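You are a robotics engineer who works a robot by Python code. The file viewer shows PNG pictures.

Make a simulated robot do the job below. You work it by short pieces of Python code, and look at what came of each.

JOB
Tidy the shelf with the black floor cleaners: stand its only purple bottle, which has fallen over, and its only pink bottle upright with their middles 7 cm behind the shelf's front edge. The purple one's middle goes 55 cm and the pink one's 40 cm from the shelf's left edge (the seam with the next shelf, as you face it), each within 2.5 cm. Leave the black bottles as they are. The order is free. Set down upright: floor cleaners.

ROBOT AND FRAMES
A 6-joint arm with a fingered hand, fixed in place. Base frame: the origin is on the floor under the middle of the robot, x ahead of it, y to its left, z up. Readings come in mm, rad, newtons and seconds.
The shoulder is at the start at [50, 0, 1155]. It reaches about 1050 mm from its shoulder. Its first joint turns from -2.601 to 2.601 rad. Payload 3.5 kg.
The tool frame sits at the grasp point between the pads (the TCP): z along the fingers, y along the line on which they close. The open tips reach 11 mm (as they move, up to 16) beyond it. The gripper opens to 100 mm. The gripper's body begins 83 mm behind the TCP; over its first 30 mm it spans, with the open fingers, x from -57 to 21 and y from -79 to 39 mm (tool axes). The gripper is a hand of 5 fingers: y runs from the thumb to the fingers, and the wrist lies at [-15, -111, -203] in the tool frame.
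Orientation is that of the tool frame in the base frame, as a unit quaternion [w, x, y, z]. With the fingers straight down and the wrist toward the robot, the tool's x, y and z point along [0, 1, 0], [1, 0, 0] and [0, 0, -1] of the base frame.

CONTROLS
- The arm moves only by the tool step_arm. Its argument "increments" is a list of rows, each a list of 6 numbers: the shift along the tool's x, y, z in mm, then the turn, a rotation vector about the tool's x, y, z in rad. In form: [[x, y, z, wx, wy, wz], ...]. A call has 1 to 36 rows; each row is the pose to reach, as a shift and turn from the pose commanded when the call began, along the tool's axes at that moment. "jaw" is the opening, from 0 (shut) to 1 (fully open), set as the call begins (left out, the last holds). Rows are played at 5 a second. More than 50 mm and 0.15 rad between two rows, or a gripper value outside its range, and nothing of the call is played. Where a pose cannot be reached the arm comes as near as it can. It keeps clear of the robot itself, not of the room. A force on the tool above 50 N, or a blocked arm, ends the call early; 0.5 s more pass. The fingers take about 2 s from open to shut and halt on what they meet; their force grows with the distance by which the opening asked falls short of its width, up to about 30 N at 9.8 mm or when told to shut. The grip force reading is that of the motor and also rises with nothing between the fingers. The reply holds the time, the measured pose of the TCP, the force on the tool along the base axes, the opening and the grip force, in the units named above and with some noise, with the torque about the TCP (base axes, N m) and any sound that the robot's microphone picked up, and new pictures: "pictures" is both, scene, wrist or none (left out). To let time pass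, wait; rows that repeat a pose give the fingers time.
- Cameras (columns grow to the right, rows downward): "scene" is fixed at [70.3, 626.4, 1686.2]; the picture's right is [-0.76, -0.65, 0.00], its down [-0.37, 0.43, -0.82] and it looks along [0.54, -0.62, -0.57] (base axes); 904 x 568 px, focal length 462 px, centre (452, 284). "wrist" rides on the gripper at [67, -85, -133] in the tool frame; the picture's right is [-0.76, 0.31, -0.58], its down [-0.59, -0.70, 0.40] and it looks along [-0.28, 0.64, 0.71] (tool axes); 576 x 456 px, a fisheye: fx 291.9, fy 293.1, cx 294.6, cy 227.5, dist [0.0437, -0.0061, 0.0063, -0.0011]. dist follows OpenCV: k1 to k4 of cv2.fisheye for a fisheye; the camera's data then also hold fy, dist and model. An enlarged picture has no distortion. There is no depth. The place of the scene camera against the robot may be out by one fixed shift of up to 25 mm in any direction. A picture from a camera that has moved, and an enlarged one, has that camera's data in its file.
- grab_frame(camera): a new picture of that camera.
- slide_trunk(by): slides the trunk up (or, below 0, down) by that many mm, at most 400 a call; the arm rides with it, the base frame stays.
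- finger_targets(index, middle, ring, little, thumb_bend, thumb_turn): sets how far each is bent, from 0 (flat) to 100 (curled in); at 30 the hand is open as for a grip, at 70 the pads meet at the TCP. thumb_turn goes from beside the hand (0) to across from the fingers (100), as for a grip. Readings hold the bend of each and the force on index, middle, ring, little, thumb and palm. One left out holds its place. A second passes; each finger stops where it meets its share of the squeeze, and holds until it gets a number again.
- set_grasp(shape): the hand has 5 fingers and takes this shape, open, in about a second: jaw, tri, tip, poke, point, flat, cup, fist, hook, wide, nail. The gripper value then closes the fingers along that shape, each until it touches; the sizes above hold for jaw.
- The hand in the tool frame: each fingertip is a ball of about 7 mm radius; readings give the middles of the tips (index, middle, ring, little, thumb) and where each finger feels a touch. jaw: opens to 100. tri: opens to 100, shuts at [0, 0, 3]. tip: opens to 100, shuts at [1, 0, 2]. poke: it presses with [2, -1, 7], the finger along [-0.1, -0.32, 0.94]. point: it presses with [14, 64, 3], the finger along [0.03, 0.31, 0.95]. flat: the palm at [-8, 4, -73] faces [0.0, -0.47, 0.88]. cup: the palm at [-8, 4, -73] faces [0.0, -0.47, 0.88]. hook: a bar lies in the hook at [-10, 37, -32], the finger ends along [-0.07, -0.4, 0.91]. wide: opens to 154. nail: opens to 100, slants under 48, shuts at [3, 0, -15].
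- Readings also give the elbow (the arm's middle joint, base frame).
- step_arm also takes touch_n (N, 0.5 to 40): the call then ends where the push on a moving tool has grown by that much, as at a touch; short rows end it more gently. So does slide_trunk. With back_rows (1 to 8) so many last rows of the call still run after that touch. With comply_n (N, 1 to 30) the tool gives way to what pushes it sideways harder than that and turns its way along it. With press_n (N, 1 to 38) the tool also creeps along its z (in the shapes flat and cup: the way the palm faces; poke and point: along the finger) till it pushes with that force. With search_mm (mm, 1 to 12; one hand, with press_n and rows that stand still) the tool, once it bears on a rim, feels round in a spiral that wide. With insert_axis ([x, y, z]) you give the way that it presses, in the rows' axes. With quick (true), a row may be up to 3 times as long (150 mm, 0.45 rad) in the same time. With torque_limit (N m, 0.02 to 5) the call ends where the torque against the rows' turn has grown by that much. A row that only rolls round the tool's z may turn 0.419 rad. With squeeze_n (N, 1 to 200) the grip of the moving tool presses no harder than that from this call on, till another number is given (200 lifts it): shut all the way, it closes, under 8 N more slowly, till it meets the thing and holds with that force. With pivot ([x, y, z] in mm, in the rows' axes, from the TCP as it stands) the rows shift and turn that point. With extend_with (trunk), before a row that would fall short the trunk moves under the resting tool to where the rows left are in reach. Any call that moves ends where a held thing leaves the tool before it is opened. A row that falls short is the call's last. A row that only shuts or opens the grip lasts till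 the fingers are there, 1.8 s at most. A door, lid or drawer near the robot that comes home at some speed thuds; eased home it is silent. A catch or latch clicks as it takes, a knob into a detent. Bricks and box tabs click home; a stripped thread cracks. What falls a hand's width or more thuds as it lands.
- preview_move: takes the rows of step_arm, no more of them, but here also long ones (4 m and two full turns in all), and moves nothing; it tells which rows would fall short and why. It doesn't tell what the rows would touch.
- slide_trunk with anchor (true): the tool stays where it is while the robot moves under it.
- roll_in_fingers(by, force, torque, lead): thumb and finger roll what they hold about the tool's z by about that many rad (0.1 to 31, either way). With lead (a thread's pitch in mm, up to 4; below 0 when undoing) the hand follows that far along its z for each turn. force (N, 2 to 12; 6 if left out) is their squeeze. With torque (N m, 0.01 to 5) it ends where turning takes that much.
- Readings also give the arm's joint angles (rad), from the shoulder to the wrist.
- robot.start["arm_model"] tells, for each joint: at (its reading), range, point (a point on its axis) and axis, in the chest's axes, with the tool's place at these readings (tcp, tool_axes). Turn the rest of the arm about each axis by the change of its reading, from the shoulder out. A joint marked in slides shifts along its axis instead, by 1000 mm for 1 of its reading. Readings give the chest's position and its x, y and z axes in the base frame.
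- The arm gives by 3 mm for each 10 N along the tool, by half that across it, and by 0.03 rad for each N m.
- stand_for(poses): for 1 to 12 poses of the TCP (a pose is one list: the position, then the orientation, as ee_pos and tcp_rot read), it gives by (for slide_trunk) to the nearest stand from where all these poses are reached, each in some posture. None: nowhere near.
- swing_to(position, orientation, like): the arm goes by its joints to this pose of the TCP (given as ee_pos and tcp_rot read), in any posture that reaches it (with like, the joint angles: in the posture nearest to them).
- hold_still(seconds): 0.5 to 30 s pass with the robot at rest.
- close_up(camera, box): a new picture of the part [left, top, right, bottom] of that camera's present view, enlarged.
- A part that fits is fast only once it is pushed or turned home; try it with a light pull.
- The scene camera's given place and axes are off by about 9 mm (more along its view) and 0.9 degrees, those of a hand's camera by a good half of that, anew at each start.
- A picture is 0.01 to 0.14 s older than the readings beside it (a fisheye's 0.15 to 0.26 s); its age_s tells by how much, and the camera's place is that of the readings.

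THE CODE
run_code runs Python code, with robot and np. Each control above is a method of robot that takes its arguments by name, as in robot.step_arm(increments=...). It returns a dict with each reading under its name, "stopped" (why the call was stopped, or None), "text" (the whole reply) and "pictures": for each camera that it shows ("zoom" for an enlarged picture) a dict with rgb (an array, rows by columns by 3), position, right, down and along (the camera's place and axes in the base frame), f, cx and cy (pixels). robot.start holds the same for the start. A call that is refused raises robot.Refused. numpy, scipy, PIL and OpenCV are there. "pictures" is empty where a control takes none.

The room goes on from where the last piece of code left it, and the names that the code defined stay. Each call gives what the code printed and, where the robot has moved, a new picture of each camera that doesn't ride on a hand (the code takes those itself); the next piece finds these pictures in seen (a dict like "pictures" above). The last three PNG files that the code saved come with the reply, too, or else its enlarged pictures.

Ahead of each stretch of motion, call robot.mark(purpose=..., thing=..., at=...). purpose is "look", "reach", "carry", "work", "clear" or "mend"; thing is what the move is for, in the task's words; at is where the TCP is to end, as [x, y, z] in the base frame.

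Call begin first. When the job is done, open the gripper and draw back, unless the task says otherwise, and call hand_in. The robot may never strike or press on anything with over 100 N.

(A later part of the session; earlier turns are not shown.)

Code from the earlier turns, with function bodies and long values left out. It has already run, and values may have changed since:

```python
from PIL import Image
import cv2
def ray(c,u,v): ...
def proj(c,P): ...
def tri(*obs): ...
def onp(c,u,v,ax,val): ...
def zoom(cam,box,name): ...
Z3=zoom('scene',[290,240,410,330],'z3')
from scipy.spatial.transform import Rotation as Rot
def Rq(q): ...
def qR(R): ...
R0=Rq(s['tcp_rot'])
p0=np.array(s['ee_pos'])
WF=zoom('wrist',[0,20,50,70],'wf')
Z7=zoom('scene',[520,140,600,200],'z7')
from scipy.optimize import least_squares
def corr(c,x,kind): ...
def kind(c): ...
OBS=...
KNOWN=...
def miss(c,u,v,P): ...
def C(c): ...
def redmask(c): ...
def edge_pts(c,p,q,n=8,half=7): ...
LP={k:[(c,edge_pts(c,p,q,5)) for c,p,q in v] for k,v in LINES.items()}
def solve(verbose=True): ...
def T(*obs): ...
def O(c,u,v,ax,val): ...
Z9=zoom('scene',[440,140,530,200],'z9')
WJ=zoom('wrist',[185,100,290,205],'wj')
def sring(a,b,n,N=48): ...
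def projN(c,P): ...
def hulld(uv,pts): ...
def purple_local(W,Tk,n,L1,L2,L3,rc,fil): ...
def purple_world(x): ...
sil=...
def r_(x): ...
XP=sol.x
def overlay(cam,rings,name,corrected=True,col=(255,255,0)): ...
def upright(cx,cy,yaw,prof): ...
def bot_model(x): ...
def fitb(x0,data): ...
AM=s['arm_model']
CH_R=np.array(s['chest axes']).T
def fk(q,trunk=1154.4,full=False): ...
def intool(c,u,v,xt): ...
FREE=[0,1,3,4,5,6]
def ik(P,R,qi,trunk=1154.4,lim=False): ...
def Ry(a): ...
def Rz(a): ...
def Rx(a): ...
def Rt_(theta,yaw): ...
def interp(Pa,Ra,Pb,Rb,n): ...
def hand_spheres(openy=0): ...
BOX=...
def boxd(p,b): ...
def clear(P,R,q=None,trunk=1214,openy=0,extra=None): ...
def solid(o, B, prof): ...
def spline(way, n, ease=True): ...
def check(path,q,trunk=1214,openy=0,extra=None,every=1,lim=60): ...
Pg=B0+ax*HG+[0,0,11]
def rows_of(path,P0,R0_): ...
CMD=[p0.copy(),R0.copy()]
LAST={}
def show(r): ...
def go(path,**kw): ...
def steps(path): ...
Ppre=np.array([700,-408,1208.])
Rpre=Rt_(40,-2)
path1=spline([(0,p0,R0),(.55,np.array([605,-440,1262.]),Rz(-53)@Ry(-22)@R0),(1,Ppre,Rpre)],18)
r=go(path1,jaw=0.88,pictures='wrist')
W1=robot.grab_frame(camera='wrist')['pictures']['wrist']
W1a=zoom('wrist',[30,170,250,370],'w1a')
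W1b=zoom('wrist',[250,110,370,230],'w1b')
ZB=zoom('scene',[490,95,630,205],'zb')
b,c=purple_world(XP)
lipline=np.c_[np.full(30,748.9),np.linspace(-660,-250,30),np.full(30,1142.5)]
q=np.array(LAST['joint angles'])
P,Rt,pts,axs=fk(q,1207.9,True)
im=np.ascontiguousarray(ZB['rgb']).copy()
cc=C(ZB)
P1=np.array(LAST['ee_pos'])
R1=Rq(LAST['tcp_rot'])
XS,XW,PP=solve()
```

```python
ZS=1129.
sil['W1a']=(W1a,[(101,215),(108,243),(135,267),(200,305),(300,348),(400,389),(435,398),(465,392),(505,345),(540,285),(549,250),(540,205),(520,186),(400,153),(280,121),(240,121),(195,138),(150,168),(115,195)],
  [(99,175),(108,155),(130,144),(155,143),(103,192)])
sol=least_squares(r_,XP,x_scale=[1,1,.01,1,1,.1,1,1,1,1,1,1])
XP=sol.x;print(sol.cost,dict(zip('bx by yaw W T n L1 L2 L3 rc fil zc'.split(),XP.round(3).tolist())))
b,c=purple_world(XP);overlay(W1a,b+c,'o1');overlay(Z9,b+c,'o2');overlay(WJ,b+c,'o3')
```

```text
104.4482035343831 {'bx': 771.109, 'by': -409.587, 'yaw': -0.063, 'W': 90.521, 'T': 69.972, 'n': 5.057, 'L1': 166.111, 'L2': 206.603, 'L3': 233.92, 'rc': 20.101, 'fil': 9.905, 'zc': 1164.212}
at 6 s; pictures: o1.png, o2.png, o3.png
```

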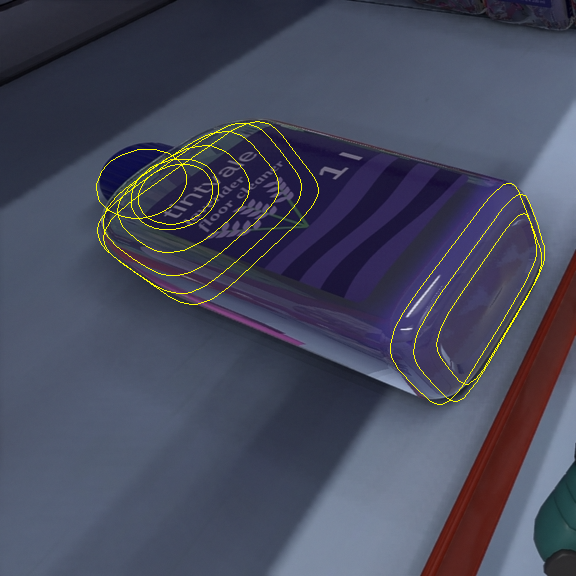

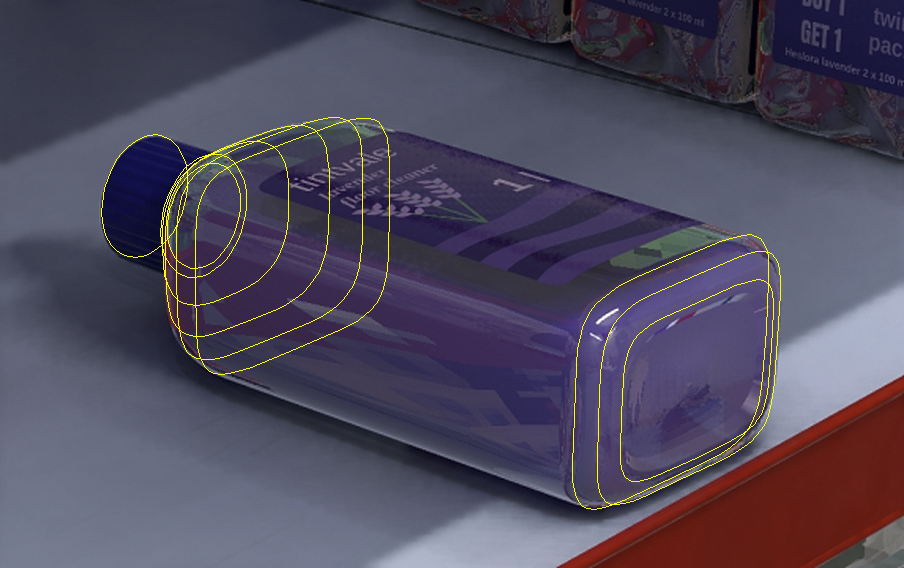

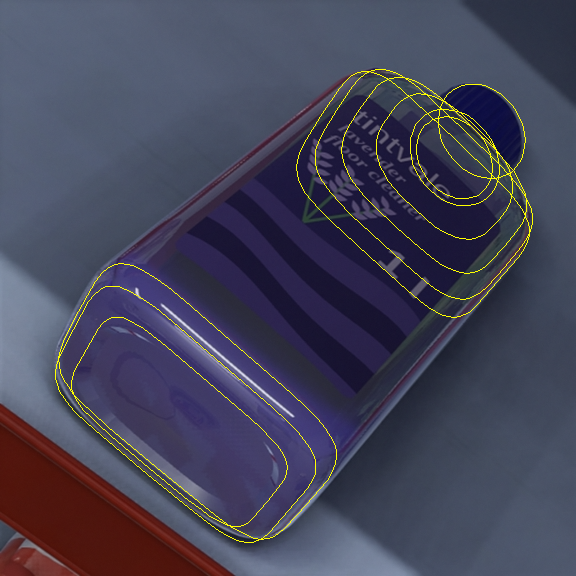

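```python
TR=1207.9
yawp=np.degrees(XP[2]);ax=Rz(yawp)@[1,0,0];B0=np.array([XP[0],XP[1],XP[11]])
RB0=np.array([Rz(yawp)@[0,1,0],[0,0,1],ax]).T   # columns: width, thickness, long axis
PURP=[(0,37,27,5),(3,42,32,5),(9,45.3,35,5),(166,45.3,35,5),(186,38,30,3.3),(206,17,17,2),(207,20,20,2),(234,20,20,2)]
fpur=solid(B0,RB0.T,PURP)
PL=np.vstack([np.c_[sring(a,b,n,32),np.full(32,h)] for h,a,b,n in PURP])
TH,HG=27,118
Pg=B0+ax*HG+[0,0,9];Rg=Rt_(TH,-1.5)
qnow=np.array(LAST['joint angles'])
path2=spline([(0,CMD[0],CMD[1]),(.62,B0+ax*72+[0,0,31],Rt_(36,-2)),(1,Pg,Rg)],12)
q2=check(path2,qnow,TR,openy=18,extra={'purple':fpur},every=2,lim=40)
def carry_plan(Pg,Rg,qg,Bo,RB,xy_f,yaw_f,n,lift=10,endlift=6,tr=TR):
    bo=Rg.T@(Bo-Pg);Rb=Rg.T@RB            # bottle in the tool frame
    RBf=Rz(yaw_f)@np.array([[0,1,0],[-1,0,0],[0,0,1.]]).T
    Rf=RBf@Rb.T;Pf=np.r_[xy_f,ZS+endlift]-Rf@bo
    qf=ik(Pf,Rf,[.4,1.45,0,.16,.58,.53,1.25],tr)
    out=[];q=qg.copy();info=[]
    kk=np.linspace(0,1,n+1)[1:] if np.isscalar(n) else np.array(n)
    for k in kk:
        q[4:]=qg[4:]+(qf[4:]-qg[4:])*k
        u=k**1.1; tgt=Bo[:2]+(np.array(xy_f)-Bo[:2])*np.array([u,min(1,k*1.15)])
        cl=np.interp(k,[0,.08,.8,1],[0,lift,lift,endlift])
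        def f(x):
            qq=q.copy();qq[[0,1,3]]=x;P,R=fk(qq,tr);o=P+R@bo;low=(PL@(R@Rb).T+o)[:,2].min()
            return np.r_[o[:2]-tgt,low-ZS-cl]
        q[[0,1,3]]=least_squares(f,q[[0,1,3]],x_scale=.001).x
        P,R=fk(q,tr);out.append((P,R));o=P+R@bo;M=R@Rb;pts=PL@M.T+o
        lipd=min(boxd(p,BOX['lip']) for p in pts)
        info.append((round(k,2),q[FREE].round(2).tolist(),'tilt',round(np.degrees(np.arcsin(M[2,2]))),'yaw',round(np.degrees(np.arctan2(-M[0,0],M[1,0]))),'roll',round(np.degrees(np.arcsin(M[2,0]))),'lip',round(lipd),'top',round(pts[:,2].max()),{a:b for a,b in clear(P,R,q,tr).items() if b[0]<30}))
    return out,info,qf
TGT_PUR=np.array([819.,-353.])
path3,info,qf=carry_plan(Pg,Rg,q2,B0,RB0,TGT_PUR,5,16)
for i in info: print(*i)
print(robot.preview_move(increments=rows_of(path2+path3,*CMD))['text'])
```

```text
0 [ 712. -408. 1208.] [ 0.508  1.808  0.138 -0.375 -0.969  1.415] {}
2 [ 753. -410. 1206.] [ 0.478  1.794  0.174 -0.405 -0.973  1.45 ] {'upper': (18, 'cam'), 'purple': (36, 'thumb')}
4 [ 801. -412. 1202.] [ 0.447  1.778  0.22  -0.437 -0.989  1.479] {'upper': (20, 'cam'), 'purple': (20, 'finger')}
6 [ 841. -414. 1196.] [ 0.422  1.764  0.261 -0.463 -1.016  1.492] {'upper': (10, 'wrist'), 'purple': (10, 'finger')}
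8 [ 870. -416. 1186.] [ 0.404  1.753  0.296 -0.481 -1.064  1.476] {'upper': (11, 'wrist'), 'purple': (5, 'finger')}
10 [ 885. -417. 1176.] [ 0.393  1.746  0.322 -0.495 -1.118  1.447] {'board': (33, 'finger'), 'upper': (12, 'wrist'), 'purple': (2, 'finger')}
11 [ 889. -417. 1173.] [ 0.39   1.743  0.328 -0.498 -1.134  1.437] {'board': (31, 'finger'), 'upper': (13, 'wrist'), 'purple': (1, 'finger')}
code22:30: RuntimeWarning: invalid value encountered in arcsin
  info.append((round(k,2),q[FREE].round(2).tolist(),'tilt',round(np.degrees(np.arcsin(M[2,2]))),'yaw',round(np.degrees(np.arctan2(-M[0,0],M[1,0]))),'roll',round(np.degrees(np.arcsin(M[2,0]))),'lip',round(lipd),'top',round(pts[:,2].max()),{a:b for a,b in clear(P,R,q,tr).items() if b[0]<30}))
Traceback (most recent call last):
  File "code22", line 33, in <module>
    path3,info,qf=carry_plan(Pg,Rg,q2,B0,RB0,TGT_PUR,5,16)
                  ~~~~~~~~~~^^^^^^^^^^^^^^^^^^^^^^^^^^^^^^
  File "code22", line 30, in carry_plan
    info.append((round(k,2),q[FREE].round(2).tolist(),'tilt',round(np.degrees(np.arcsin(M[2,2]))),'yaw',round(np.degrees(np.arctan2(-M[0,0],M[1,0]))),'roll',round(np.degrees(np.arcsin(M[2,0]))),'lip',round(lipd),'top',round(pts[:,2].max()),{a:b for a,b in clear(P,R,q,tr).items() if b[0]<30}))
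                                                             ~~~~~^^^^^^^^^^^^^^^^^^^^^^^^^^^^^^^
ValueError: cannot convert float NaN to integer
at 6 s; pictures: none, as the robot has not moved
```

```python
def ortho(M):
    u,_,v=np.linalg.svd(M);return u@v
CH_R=ortho(CH_R);AM['tool_axes']=ortho(np.array(AM['tool_axes'])).tolist()
q2=ik(Pg,Rg,q2,TR)
path3,info,qf=carry_plan(Pg,Rg,q2,B0,RB0,TGT_PUR,5,16)
for i in info: print(*i)
print(robot.preview_move(increments=rows_of(path2+path3,*CMD))['text'])
```

```text
0.06 [0.4, 1.76, 0.31, -0.45, -1.03, 1.44] tilt 7 yaw -1 roll 0 lip 23 top 1224 {'upper': (6, 'wrist')}
0.12 [0.4, 1.76, 0.29, -0.39, -0.93, 1.44] tilt 13 yaw 2 roll 0 lip 28 top 1243 {'upper': (8, 'wrist')}
0.19 [0.41, 1.76, 0.27, -0.34, -0.82, 1.45] tilt 19 yaw 4 roll 0 lip 31 top 1264 {'upper': (14, 'cam')}
0.25 [0.42, 1.75, 0.25, -0.29, -0.72, 1.45] tilt 25 yaw 5 roll 0 lip 33 top 1283 {'upper': (13, 'cam')}
0.31 [0.43, 1.74, 0.23, -0.24, -0.62, 1.45] tilt 31 yaw 7 roll 0 lip 35 top 1301 {'upper': (15, 'cam')}
0.38 [0.44, 1.72, 0.22, -0.19, -0.51, 1.45] tilt 36 yaw 8 roll 0 lip 36 top 1318 {'upper': (19, 'cam')}
0.44 [0.45, 1.71, 0.2, -0.14, -0.41, 1.46] tilt 42 yaw 9 roll -1 lip 36 top 1332 {'upper': (26, 'cam')}
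0.5 [0.45, 1.69, 0.19, -0.08, -0.3, 1.46] tilt 48 yaw 10 roll -1 lip 35 top 1345 {}
0.56 [0.46, 1.66, 0.18, -0.03, -0.2, 1.46] tilt 53 yaw 10 roll -1 lip 33 top 1355 {}
0.62 [0.46, 1.64, 0.17, 0.02, -0.1, 1.46] tilt 59 yaw 10 roll -1 lip 31 top 1364 {}
0.69 [0.46, 1.61, 0.16, 0.07, 0.01, 1.47] tilt 64 yaw 10 roll -1 lip 29 top 1370 {}
0.75 [0.46, 1.59, 0.16, 0.12, 0.11, 1.47] tilt 70 yaw 9 roll -1 lip 28 top 1375 {}
0.81 [0.45, 1.56, 0.15, 0.18, 0.21, 1.47] tilt 75 yaw 9 roll -1 lip 27 top 1377 {}
0.88 [0.44, 1.53, 0.15, 0.23, 0.32, 1.47] tilt 80 yaw 8 roll -1 lip 27 top 1376 {}
0.94 [0.43, 1.5, 0.15, 0.28, 0.42, 1.48] tilt 85 yaw 6 roll 0 lip 28 top 1374 {'lip': (23, 'palm')}
1.0 [0.43, 1.47, 0.16, 0.33, 0.53, 1.48] tilt 90 yaw 5 roll 0 lip 29 top 1369 {'board': (29, 'palm'), 'lip': (13, 'palm')}
every row is in reach
fingertips at the last pose, as now bent (base frame): [[804.0, -428.0, 1256.0], [815.0, -429.0, 1243.0], [820.0, -431.0, 1226.0], [808.0, -426.0, 1201.0], [797.0, -279.0, 1247.0]]
at 6 s; pictures: scene
```

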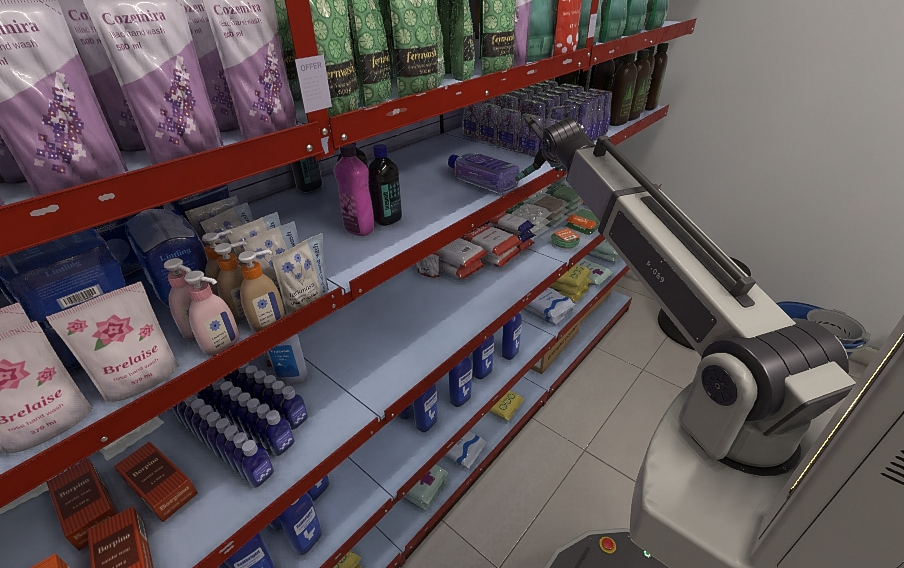

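```python
print(steps(path2))
r=go(path2+[path2[-1]],pictures='none');print(r['fingertips'])
W2=robot.grab_frame(camera='wrist')['pictures']['wrist']
b,c=purple_world(XP);overlay(W2,b+c,'w2')
ZC=zoom('scene',[420,60,600,215],'zc')
```

```text
(np.float64(24.03272331137299), 0.03923823065074244)
{'stopped': None, 'clock': 9.5, 'ee_pos': [889.5, -416.0, 1173.7], 'contact_force': [-0.4, 0.7, 0.5], 'torque': [0.0, 0.03, -0.03], 'finger_gap': 135.4, 'finger_force': 0.0, 'bend': [19.0, 19.0, 17.0, 8.0, 0.0, 100.0], 'finger forces': [0.0, 0.1, 0.0, 0.0, 0.0, 0.1], 'joint angles': [0.391, 1.744, 0.0, 0.328, -0.497, -1.131, 1.433], 'trunk travel left (down, up)': [-705.0, 5.0], 'chest position': [0.4, 0.8, 1208.5]}
  err vs cmd [0.6 1.  0.5] [-0.18  0.04  0.28]
[[5.9, 72.9, -11.6], [-10.9, 74.8, -7.5], [-27.6, 75.9, -11.7], [-45.2, 68.8, -33.3], [0.0, -76.4, -7.8]]
at 9 s; pictures: scene, w2.png, zc.png
```

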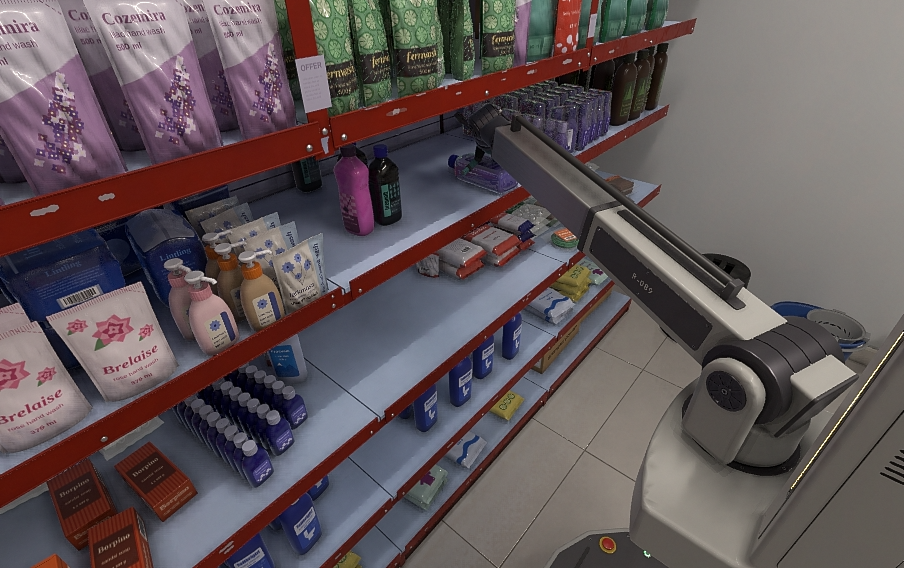

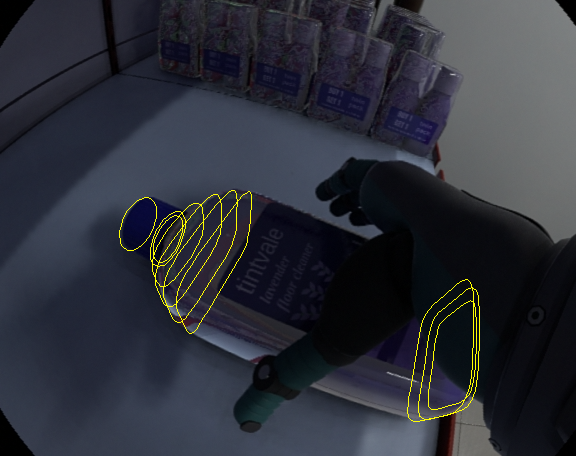

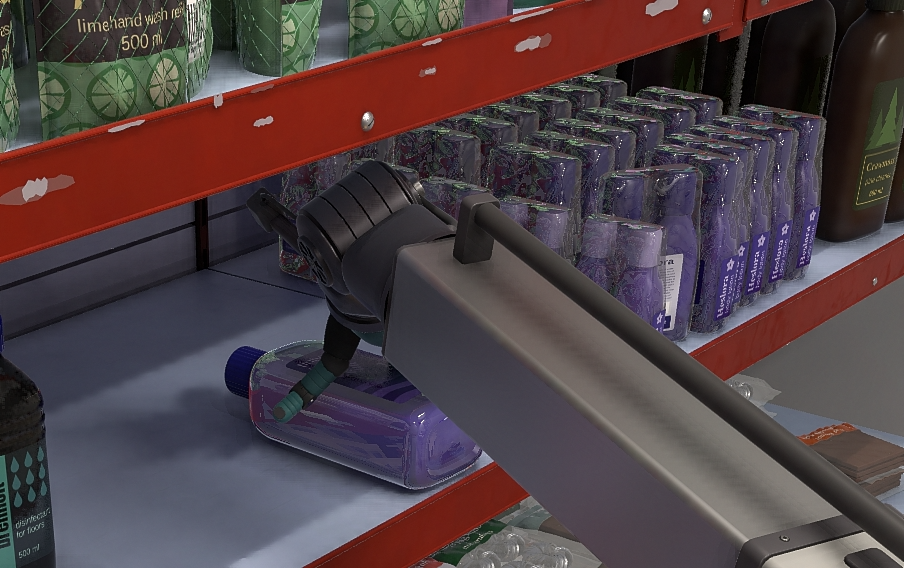

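```python
r=go([tuple(CMD)],jaw=0,pictures='none');print(r['text'])
W3=robot.grab_frame(camera='wrist')['pictures']['wrist']
overlay(W3,b+c,'w3')
ZC=zoom('scene',[435,130,535,205],'zc')
```

```text
{'stopped': None, 'clock': 12.4, 'ee_pos': [888.6, -416.8, 1174.6], 'contact_force': [0.0, -0.8, 1.9], 'torque': [-0.13, 0.03, 0.17], 'finger_gap': 84.2, 'finger_force': 30.1, 'bend': [34.0, 36.0, 32.0, 30.0, 39.0, 99.0], 'finger forces': [14.7, 9.6, 6.0, 0.2, 29.6, 0.0], 'joint angles': [0.391, 1.745, 0.0, 0.328, -0.497, -1.133, 1.431], 'trunk travel left (down, up)': [-705.0, 5.0], 'chest position': [0.1, 0.9, 1208.5]}
  err vs cmd [-0.3  0.2  1.4] [-0.18 -0.07  0.28]
clock: 12.4
ee_pos: [888.6, -416.8, 1174.6]
tcp_rot: [0.004, 0.972, -0.01, 0.234]
contact_force: [0.0, -0.8, 1.9]
mean force: [-0.32, -1.39, 1.25]
torque: [-0.13, 0.03, 0.17]
finger_gap: 84.2
finger_force: 30.1
shape: wide
bend: [34.0, 36.0, 32.0, 30.0, 39.0, 99.0]
finger forces: [14.7, 9.6, 6.0, 0.2, 29.6, 0.0]
fingertips: [[6.6, 52.0, 1.3], [-11.1, 49.9, 3.9], [-28.1, 55.7, 0.6], [-43.0, 54.5, -23.3], [1.1, -47.5, 3.0]]
touch: [[6.1, 45.6, -3.5], [-11.3, 46.3, 4.0], [-28.8, 44.9, -22.2], -, [0.3, -42.6, 3.8]]
joint angles: [0.391, 1.745, 0.0, 0.328, -0.497, -1.133, 1.431]
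elbow: [695.3, -267.6, 1332.3]
joints allow a turn about the tool's z of: [0.0, -1.92]
trunk travel left (down, up): [-705.0, 5.0]
chest position: [0.1, 0.9, 1208.5]
chest axes: [[1.0, 0.0001, 0.0005], [-0.0001, 1.0, 0.0001], [-0.0005, -0.0001, 1.0]]
at 12 s; pictures: scene, w3.png, zc.png
```

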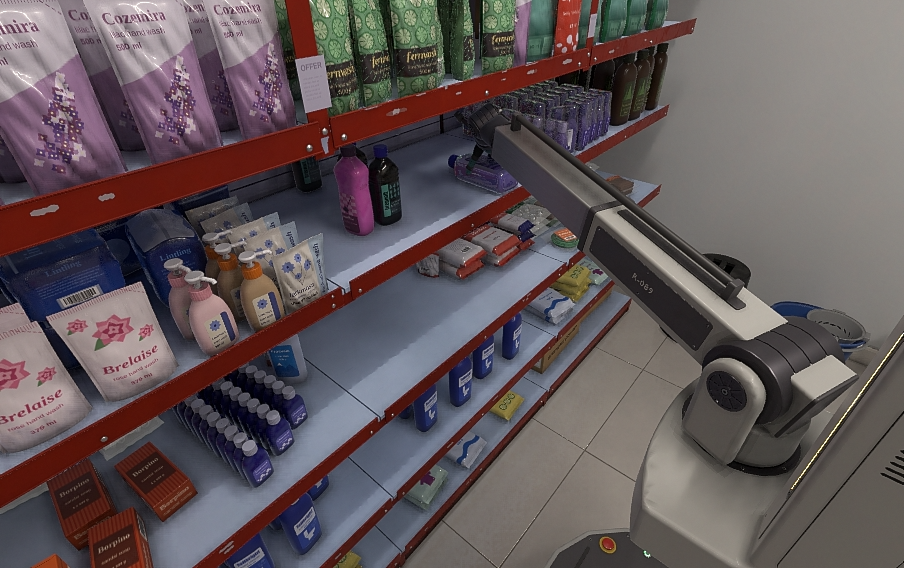

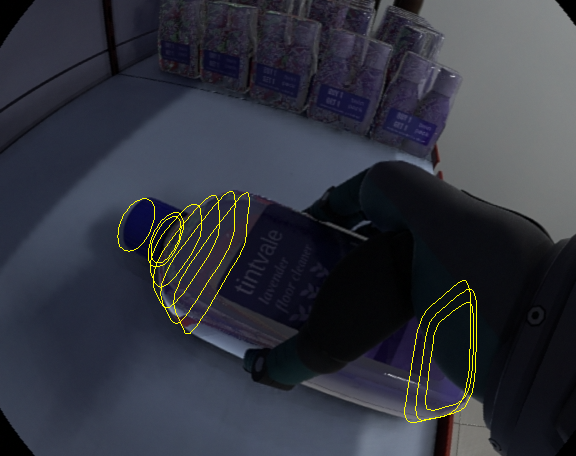

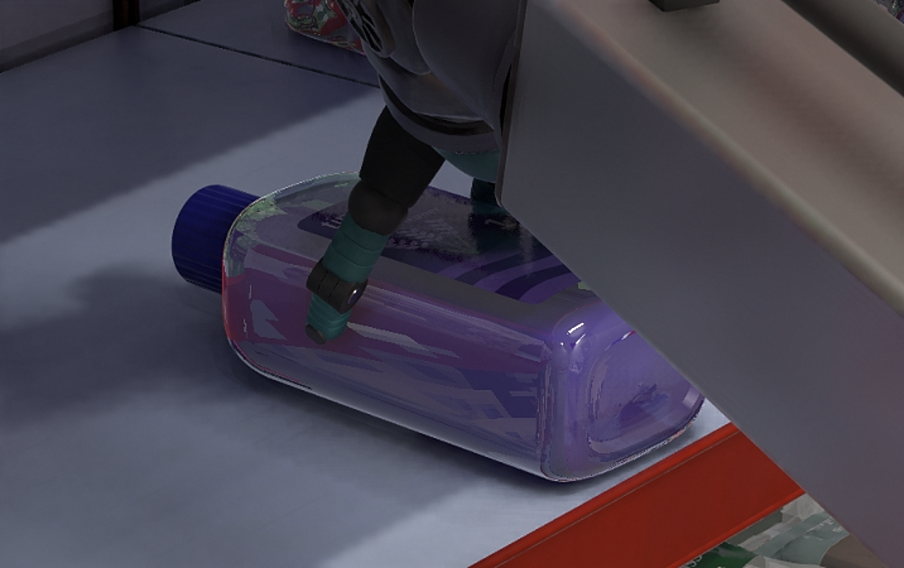

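```python
B0g=B0+[0,-1.5,0]
qg=ik(CMD[0],CMD[1],LAST['joint angles'],TR)
KK=[.02,.05,.09,.14,.195,.25,.305,.355,.40,.43]
path3,info,qf=carry_plan(CMD[0],CMD[1],qg,B0g,RB0,TGT_PUR,5,KK,lift=11)
for i in info[::3]: print(*i)
GR=(CMD[0].copy(),CMD[1].copy(),qg.copy())
bo=Rg.T@(B0g-Pg);Rb=Rg.T@RB0
robot.mark(purpose='carry',thing='purple bottle',at=[810,-353,1248])
r=go(path3+[path3[-1]],pictures='none');print(r['touch'],r.get('mean force'))
def pur_rings(P,R,bo,Rb): return [np.c_[sring(a,b_,n),np.full(48,h)]@(R@Rb).T+P+R@bo for h,a,b_,n in PURP]
W4=robot.grab_frame(camera='wrist')['pictures']['wrist']
rings=pur_rings(np.array(r['ee_pos']),Rq(r['tcp_rot']),bo,Rb)
overlay(W4,rings,'w4')
ZC=zoom('scene',[420,90,560,215],'zc');overlay(ZC,rings,'zc')
```

```text
0.02 [0.39, 1.75, 0.32, -0.48, -1.1, 1.44] tilt 2 yaw -3 roll 0 lip 18 top 1208 {'upper': (10, 'wrist')}
0.14 [0.41, 1.76, 0.28, -0.38, -0.9, 1.44] tilt 14 yaw 2 roll 0 lip 29 top 1249 {'upper': (8, 'wrist')}
0.3 [0.43, 1.74, 0.23, -0.24, -0.63, 1.45] tilt 30 yaw 7 roll 0 lip 36 top 1300 {'upper': (14, 'cam')}
0.43 [0.45, 1.71, 0.2, -0.14, -0.42, 1.45] tilt 41 yaw 9 roll -1 lip 37 top 1332 {'upper': (24, 'cam')}
{'stopped': None, 'clock': 15.5, 'ee_pos': [871.0, -368.6, 1246.8], 'contact_force': [0.7, 0.4, -10.3], 'torque': [0.06, -0.13, 0.0], 'finger_gap': 78.3, 'finger_force': 29.7, 'bend': [34.0, 35.0, 33.0, 31.0, 42.0, 99.0], 'finger forces': [14.3, 10.9, 4.2, 0.1, 29.8, 0.1], 'joint angles': [0.445, 1.712, 0.0, 0.202, -0.147, -0.419, 1.459], 'trunk travel left (down, up)': [-705.0, 5.0], 'chest position': [-0.3, -1.1, 1207.0]}
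  err vs cmd [-0.  -1.4 -0. ] [-0.16 -0.1  -0.04]
[[6.2, 45.8, -3.5], [-11.0, 46.2, 3.8], [-28.9, 44.5, -17.4], None, [-0.5, -42.7, 4.4]] None
at 15 s; pictures: scene, w4.png, zc.png
```

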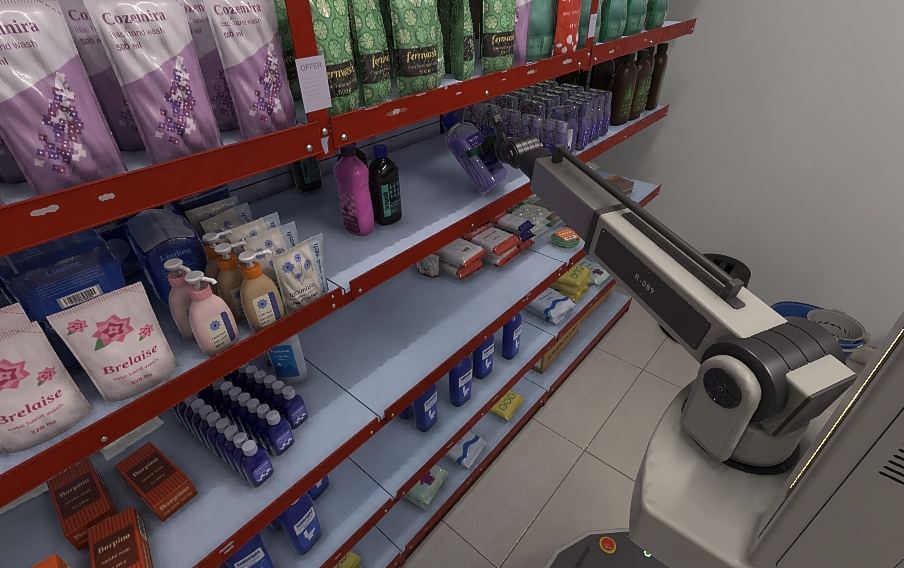

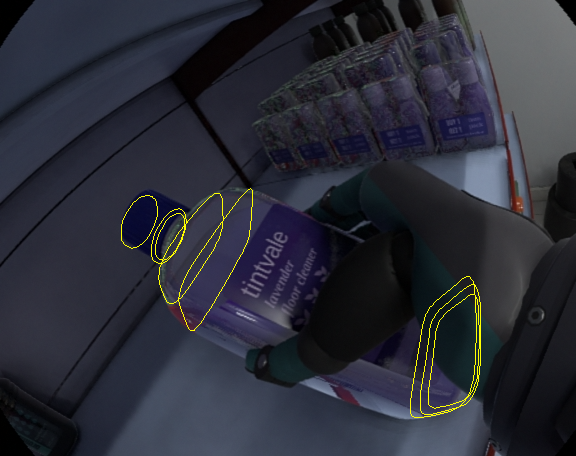

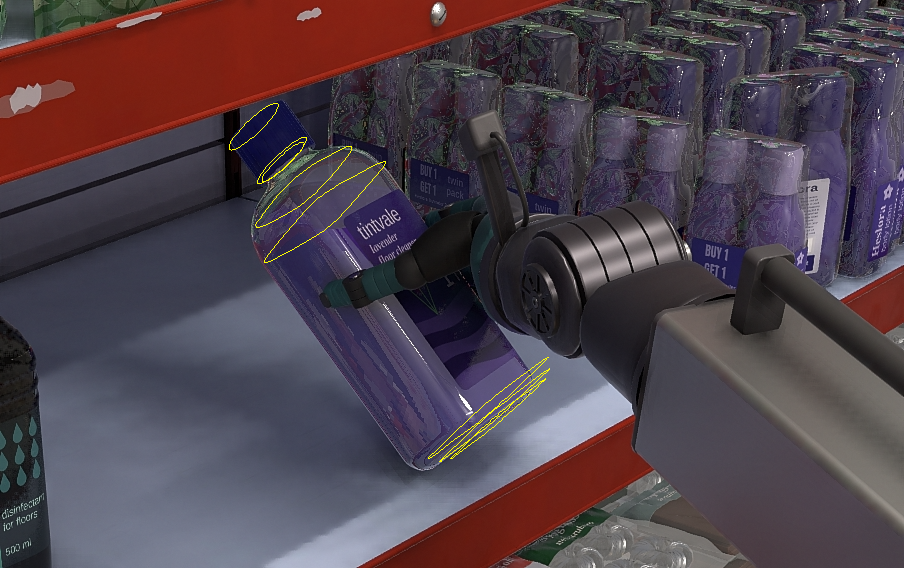

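```python
ZC=zoom('scene',[425,105,535,200],'zc')
W4a=zoom('wrist',[110,160,340,390],'w4a')
print(r['fingertips'])
```

```text
[[4.9, 51.6, 1.0], [-11.1, 49.9, 3.9], [-27.7, 53.8, 1.0], [-43.1, 54.6, -21.8], [-1.1, -47.3, 4.1]]
at 15 s; pictures: zc.png, w4a.png
```

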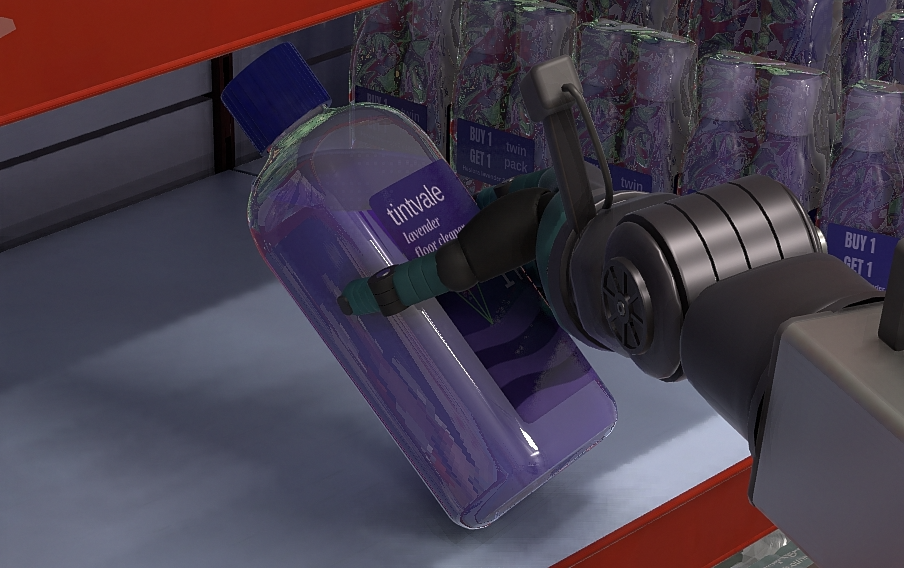

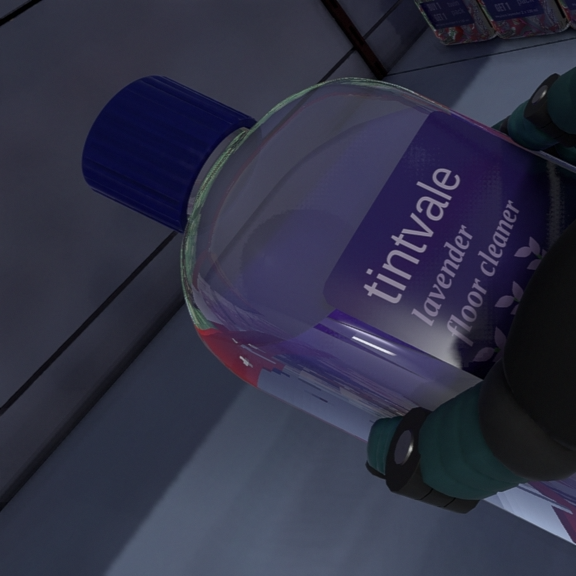

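```python
bl,cl=purple_local(*XP[3:11]);BL=np.vstack(bl);CL=np.vstack(cl)
def fit_inhand(data,P,R,bo,Rb,prior=(5,.1)):
    def mk(x): return bo+x[:3],Rot.from_rotvec(x[3:]).as_matrix()@Rb
    def f(x):
        o,M=mk(x);r=[]
        for cam,pb,pc in data:
            cc=C(cam)
            for L,pts in((BL,pb),(CL,pc)):
                if len(pts):
                    Wp=L@(R@M).T+P+R@o;sc=np.linalg.norm(Wp.mean(0)-cc['position'])/cc['f']
                    r+=list(hulld(projN(cc,Wp),pts)*sc)
        return np.r_[r,x[:3]/prior[0],x[3:]/prior[1]]
    sol=least_squares(f,np.zeros(6),x_scale=[1,1,1,.01,.01,.01]);print('cost',round(sol.cost,1),len(sol.fun),'shift',sol.x[:3].round(1),'turn',np.degrees(sol.x[3:]).round(1));return mk(sol.x)
Pm,Rm=np.array(LAST['ee_pos']),Rq(LAST['tcp_rot'])
dS=(ZC,[(247,205),(252,235),(285,290),(360,393),(440,503),(460,525),(480,528),(540,489),(605,437),(618,415),(608,390),(570,337),(460,180),(425,130),(385,105),(350,103),(258,170)],
  [(221,95),(235,77),(262,53),(287,42),(310,70),(330,100),(240,124),(260,151)])
dW=(W4a,[(182,270),(192,320),(220,362),(260,390),(350,433),(560,533),(300,90),(350,78),(400,88),(480,124),(555,162)],[(82,165),(92,128),(120,92),(150,76),(200,94),(250,118),(92,188),(140,212),(175,230)])
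for d in([dS],[dW],[dS,dW]):
    bo2,Rb2=fit_inhand(d,Pm,Rm,bo,Rb);print(bo2.round(1),'axis in tool',Rb2[:,2].round(3),'lowest',(PL@(Rm@Rb2).T+Pm+Rm@bo2)[:,2].min())
rings=pur_rings(Pm,Rm,bo2,Rb2);overlay(ZC,rings,'o1');overlay(W4a,rings,'o2')
```

```text
cost 17.4 31 shift [-4.9 -6.1 11.9] turn [-0.1  3.4  3.1]
[-114.    -9.   -33.6] axis in tool [0.913 0.086 0.4  ] lowest 1131.4939235132565
cost 8.1 26 shift [-6.   0.1  9.4] turn [5.1 4.2 2.6]
[-115.1   -2.7  -36.1] axis in tool [0.92  0.039 0.39 ] lowest 1131.526010053998
cost 28.2 51 shift [-7.  -0.6 15. ] turn [0.6 5.  0.9]
[-116.2   -3.4  -30.5] axis in tool [0.926 0.047 0.375] lowest 1129.97904908089
at 15 s; pictures: o1.png, o2.png
```

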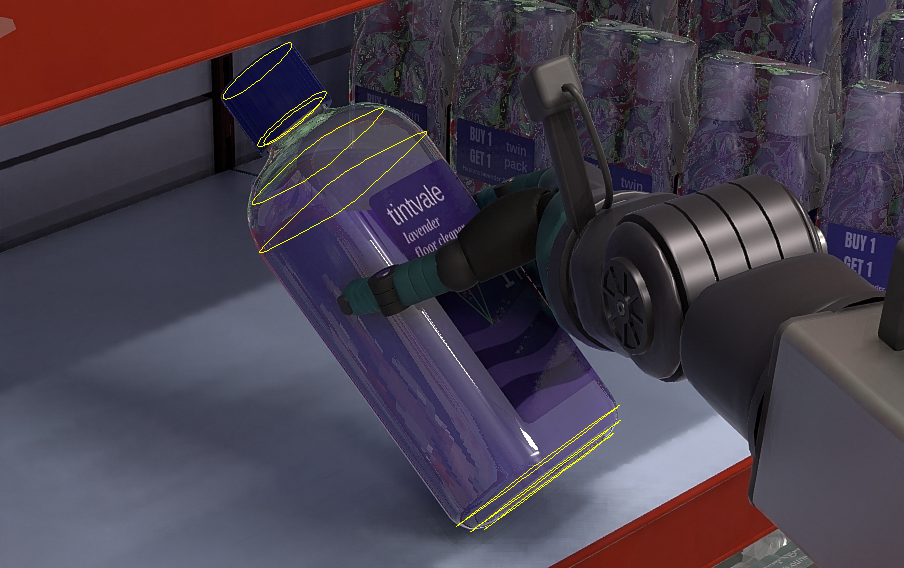

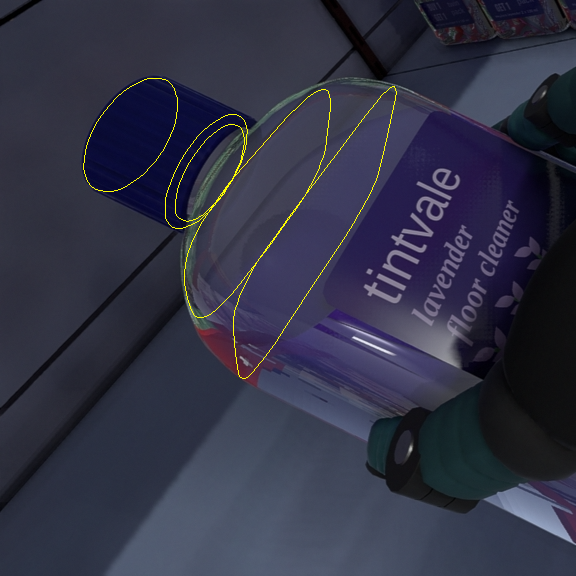

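```python
bo,Rb=bo2,Rb2
Pc,Rc=CMD;qc=ik(Pc,Rc,LAST['joint angles'],TR)
def carry2(Pc,Rc,qc,bo,Rb,xy_f,yaw_f,kk,lift=11,endlift=8,tr=TR):
    RBf=Rz(yaw_f)@np.array([[0,1,0],[-1,0,0],[0,0,1.]]).T
    Rf=RBf@Rb.T;Pf=np.r_[xy_f,ZS+endlift]-Rf@bo
    qf=ik(Pf,Rf,[.4,1.45,0,.16,.4,.5,1.45],tr);o0=Pc+Rc@bo;c0=(PL@(Rc@Rb).T+o0)[:,2].min()-ZS
    out=[];q=qc.copy()
    for k in kk:
        q[4:]=qc[4:]+(qf[4:]-qc[4:])*k;tgt=o0[:2]+(np.array(xy_f)-o0[:2])*k
        cl=np.interp(k,[0,.2,.75,1],[c0,lift,lift,endlift])
        def f(x):
            qq=q.copy();qq[[0,1,3]]=x;P,R=fk(qq,tr);o=P+R@bo
            return np.r_[o[:2]-tgt,(PL@(R@Rb).T+o)[:,2].min()-ZS-cl]
        q[[0,1,3]]=least_squares(f,q[[0,1,3]],x_scale=.001).x
        P,R=fk(q,tr);out.append((P,R));M=R@Rb;pts=PL@M.T+P+R@bo
        print(k,P.round(0),q[FREE].round(2),'tilt',round(np.degrees(np.arcsin(np.clip(M[2,2],-1,1)))),'lip',round(min(boxd(p,BOX['lip']) for p in pts)),'top',round(pts[:,2].max()),{a:b for a,b in clear(P,R,q,tr).items() if b[0]<30})
    return out
path4=carry2(Pc,Rc,qc,bo,Rb,np.array([820.,-353]),6,[.05,.14,.27,.42,.58,.72,.84,.93,.98,1])
pv=robot.preview_move(increments=rows_of(path4,*CMD))['text'];print(pv,steps(path4))
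if pv.startswith('every row'):
    r=go(path4+[path4[-1]],pictures='none');print(r['touch'])
    ZC=zoom('scene',[420,100,530,205],'zc');W5a=zoom('wrist',[110,160,340,390],'w5a')
    W5=robot.grab_frame(camera='wrist')['pictures']['wrist'];Image.fromarray(W5['rgb']).save('w5.png')
```

```text
0.05 [ 868. -366. 1251.] [ 0.45  1.71  0.2  -0.12 -0.38  1.45] tilt 49 lip 36 top 1341 {'upper': (26, 'cam')}
0.14 [ 862. -363. 1258.] [ 0.45  1.69  0.19 -0.07 -0.3   1.45] tilt 53 lip 37 top 1353 {}
0.27 [ 853. -361. 1264.] [ 0.46  1.67  0.17 -0.01 -0.19  1.44] tilt 59 lip 36 top 1365 {}
0.42 [ 843. -359. 1266.] [ 0.46  1.64  0.16  0.06 -0.06  1.44] tilt 66 lip 34 top 1373 {}
0.58 [ 832. -357. 1267.] [0.46 1.6  0.15 0.13 0.08 1.43] tilt 73 lip 31 top 1378 {}
0.72 [ 822. -355. 1265.] [0.46 1.57 0.15 0.2  0.2  1.43] tilt 79 lip 30 top 1379 {}
0.84 [ 815. -354. 1262.] [0.45 1.54 0.14 0.26 0.3  1.42] tilt 84 lip 30 top 1377 {}
0.93 [ 809. -353. 1259.] [0.44 1.51 0.14 0.3  0.37 1.42] tilt 87 lip 30 top 1374 {}
0.98 [ 806. -352. 1257.] [0.44 1.5  0.14 0.32 0.42 1.42] tilt 89 lip 30 top 1372 {'lip': (28, 'palm')}
1 [ 805. -352. 1256.] [0.43 1.49 0.14 0.33 0.43 1.42] tilt 90 lip 30 top 1371 {'lip': (26, 'palm')}
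every row is in reach
fingertips at the last pose, as now bent (base frame): [[809.0, -404.0, 1264.0], [818.0, -402.0, 1250.0], [822.0, -406.0, 1234.0], [806.0, -409.0, 1211.0], [805.0, -305.0, 1255.0]] (np.float64(11.0419115432527), 0.12145899475176462)
{'stopped': None, 'clock': 18.1, 'ee_pos': [805.1, -351.8, 1255.7], 'contact_force': [-0.4, -0.6, -10.0], 'torque': [0.0, 0.1, 0.0], 'finger_gap': 78.0, 'finger_force': 30.3, 'bend': [34.0, 35.0, 35.0, 30.0, 42.0, 99.0], 'finger forces': [13.5, 10.4, 5.1, 0.4, 29.7, 0.0], 'joint angles': [0.436, 1.496, 0.0, 0.143, 0.328, 0.433, 1.421], 'trunk travel left (down, up)': [-705.0, 5.0], 'chest position': [-0.4, -1.1, 1207.0]}
  err vs cmd [ 0.5  0.4 -0.5] [-0.16  0.1   0.13]
[[5.2, 46.0, -2.3], [-13.0, 45.8, 3.6], [-28.6, 44.9, -19.6], [-47.2, 40.2, -36.4], [0.6, -42.7, 4.2]]
at 18 s; pictures: scene, zc.png, w5a.png, w5.png
```

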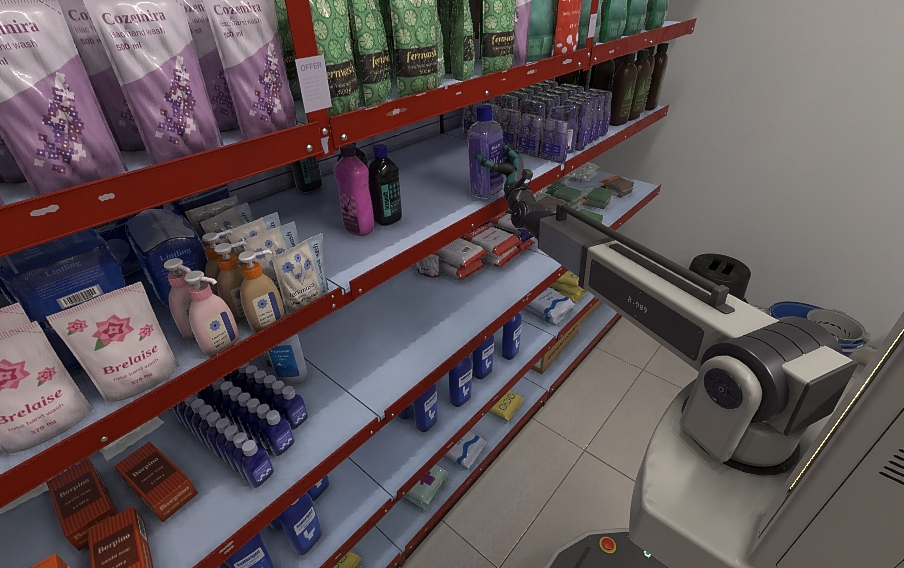

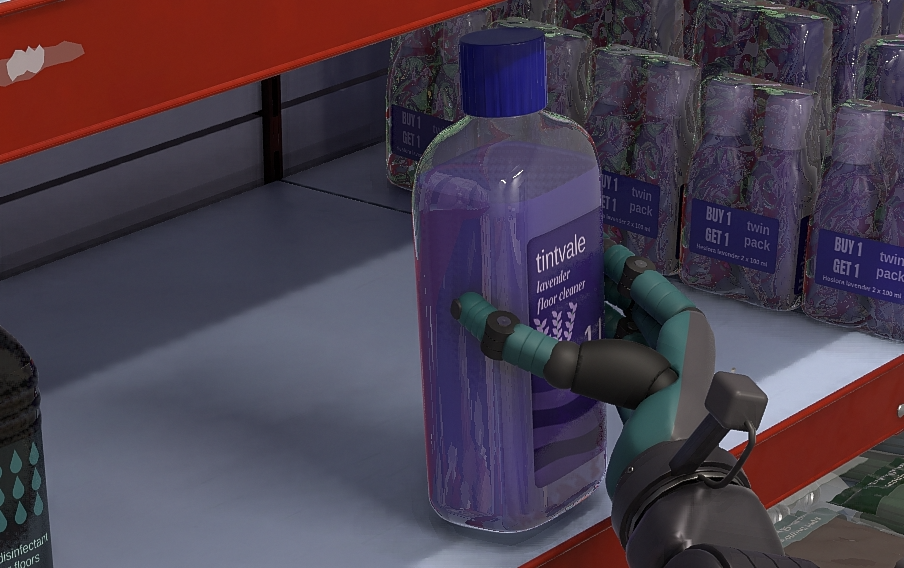

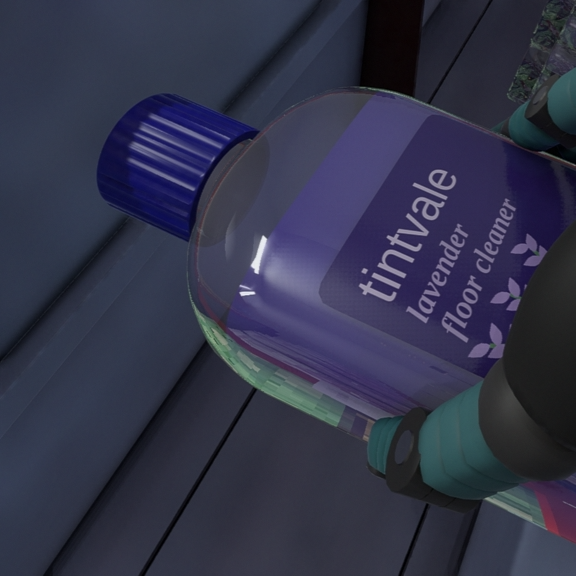

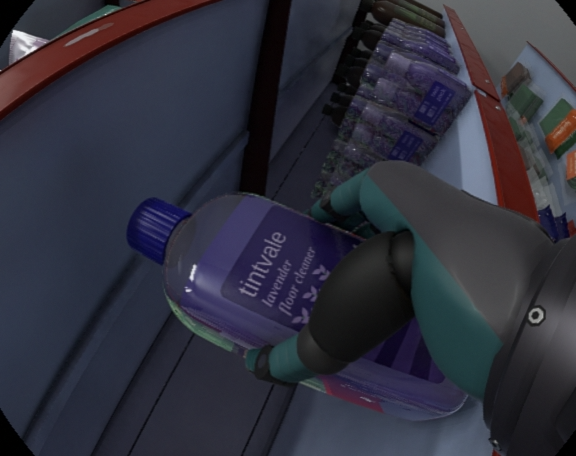

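```python
Pm,Rm=np.array(LAST['ee_pos']),Rq(LAST['tcp_rot'])
dS=(ZC,[(413,200),(417,168),(432,140),(415,260),(422,380),(429,497),(440,516),(480,530),(520,533),(560,516),(598,487),(606,440),(602,220),(598,160),(585,130),(565,116)],
  [(459,42),(475,31),(510,26),(540,30),(545,70),(547,105),(461,80),(465,111)])
dW=(W5a,[(187,275),(197,325),(225,365),(262,392),(350,432),(560,533),(305,97),(355,87),(400,95),(480,126),(555,160)],[(97,178),(106,142),(135,108),(163,94),(210,111),(255,132),(106,201),(150,223),(185,240)])
for d in([dS],[dW],[dS,dW]):
    bo3,Rb3=fit_inhand(d,Pm,Rm,bo,Rb);M=Rm@Rb3;print('bottom',(Pm+Rm@bo3).round(1),'axis',np.degrees(M[:2,2]).round(1),'yaw',np.degrees(np.arctan2(-M[0,0],M[1,0])).round(1),'lowest',(PL@M.T+Pm+Rm@bo3)[:,2].min())
rings=pur_rings(Pm,Rm,bo3,Rb3);overlay(ZC,rings,'o1')
```

```text
cost 16.1 30 shift [  3.7  -1.9 -10. ] turn [ 2.2 -2.  -2.1]
bottom [ 809.6 -351.9 1136.1] axis [1.9 3.1] yaw 7.4 lowest 1133.5974267211254
cost 6.1 26 shift [-0.1  0.5 -8.4] turn [-0.3 -3.3  0. ]
bottom [ 812.6 -354.2 1133.3] axis [3.4 0.3] yaw 5.7 lowest 1131.6946594458836
cost 26.7 50 shift [-0.3  0.9 -9.2] turn [ 0.5 -3.5  0.1]
bottom [ 812.  -354.8 1132.9] axis [3.6 0.6] yaw 6.4 lowest 1131.0917097810743
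at 18 s; pictures: o1.png
```

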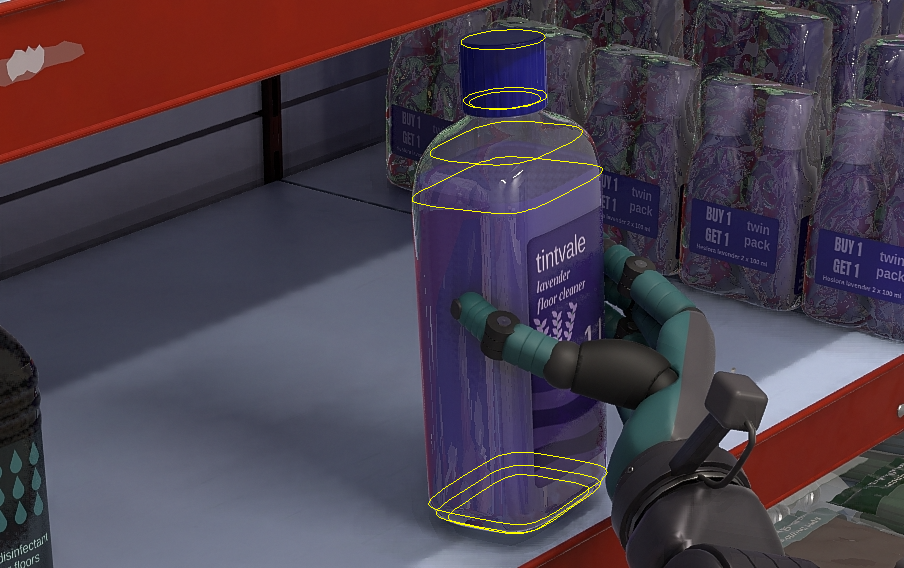

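```python
bo,Rb=bo3,Rb3
Pc,Rc=CMD[0].copy(),CMD[1].copy();Rf=Rx(0.6)@Ry(-3.3)@Rc
path5=interp(Pc,Rc,Pc+[1.5,0,0],Rf,2)+[(Pc+[1.5,0,-d],Rf) for d in np.arange(1.5,13.6,1.5)]
print(clear(*path5[-1]))
r=go(path5,touch_n=7,pictures='none');print(r['touch'])
```

```text
{'board': (23, 'palm'), 'lip': (8, 'palm'), 'upper': (157, 'finger'), 'lotion': (288, 'finger'), 'pouch': (433, 'wrist'), 'lower': (215, 'wrist')}
clock: 20.6
ee_pos: [808.3, -350.0, 1249.1]
tcp_rot: [-0.024, 0.534, 0.043, 0.844]
contact_force: [-0.8, -1.0, -7.7]
torque: [-0.07, 0.03, 0.01]
finger_gap: 78.0
finger_force: 29.9
shape: wide
bend: [34.0, 36.0, 36.0, 31.0, 42.0, 99.0]
finger forces: [12.9, 10.4, 6.3, 1.7, 31.4, 0.1]
fingertips: [[4.9, 51.6, 1.0], [-12.0, 50.4, 4.2], [-28.4, 50.4, 0.6], [-44.0, 54.5, -21.4], [0.1, -46.8, 3.9]]
touch: [[5.4, 46.1, -3.4], [-10.5, 45.5, 4.0], [-28.9, 45.0, -19.3], [-47.2, 39.0, -38.5], [-1.0, -42.7, 4.0]]
joint angles: [0.428, 1.471, 0.0, 0.152, 0.325, 0.503, 1.463]
elbow: [527.4, -218.8, 1155.2]
joints allow a turn about the tool's z of: [0.349, -5.411]
trunk travel left (down, up): [-703.0, 7.0]
chest position: [-0.8, -0.9, 1207.0]
chest axes: [[1.0, 0.0, 0.0], [0.0, 1.0, 0.0002], [0.0, -0.0002, 1.0]]
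stopped in row 10: the force on the tool changed by as much as was asked; the commanded pose now lies on the row's line, as far along as the tool got
{'stopped': "stopped in row 10: the force on the tool changed by as much as was asked; the commanded pose now lies on the row's line, as far along as the tool got", 'clock': 20.6, 'ee_pos': [808.3, -350.0, 1249.1], 'contact_force': [-0.8, -1.0, -7.7], 'torque': [-0.07, 0.03, 0.01], 'finger_gap': 78.0, 'finger_force': 29.9, 'bend': [34.0, 36.0, 36.0, 31.0, 42.0, 99.0], 'finger forces': [12.9, 10.4, 6.3, 1.7, 31.4, 0.1], 'joint angles': [0.428, 1.471, 0.0, 0.152, 0.325, 0.503, 1.463], 'trunk travel left (down, up)': [-703.0, 7.0], 'chest position': [-0.8, -0.9, 1207.0]}
  err vs cmd [0. 0. 0.] [0. 0. 0.]
[[5.4, 46.1, -3.4], [-10.5, 45.5, 4.0], [-28.9, 45.0, -19.3], [-47.2, 39.0, -38.5], [-1.0, -42.7, 4.0]]
at 21 s; pictures: scene
```

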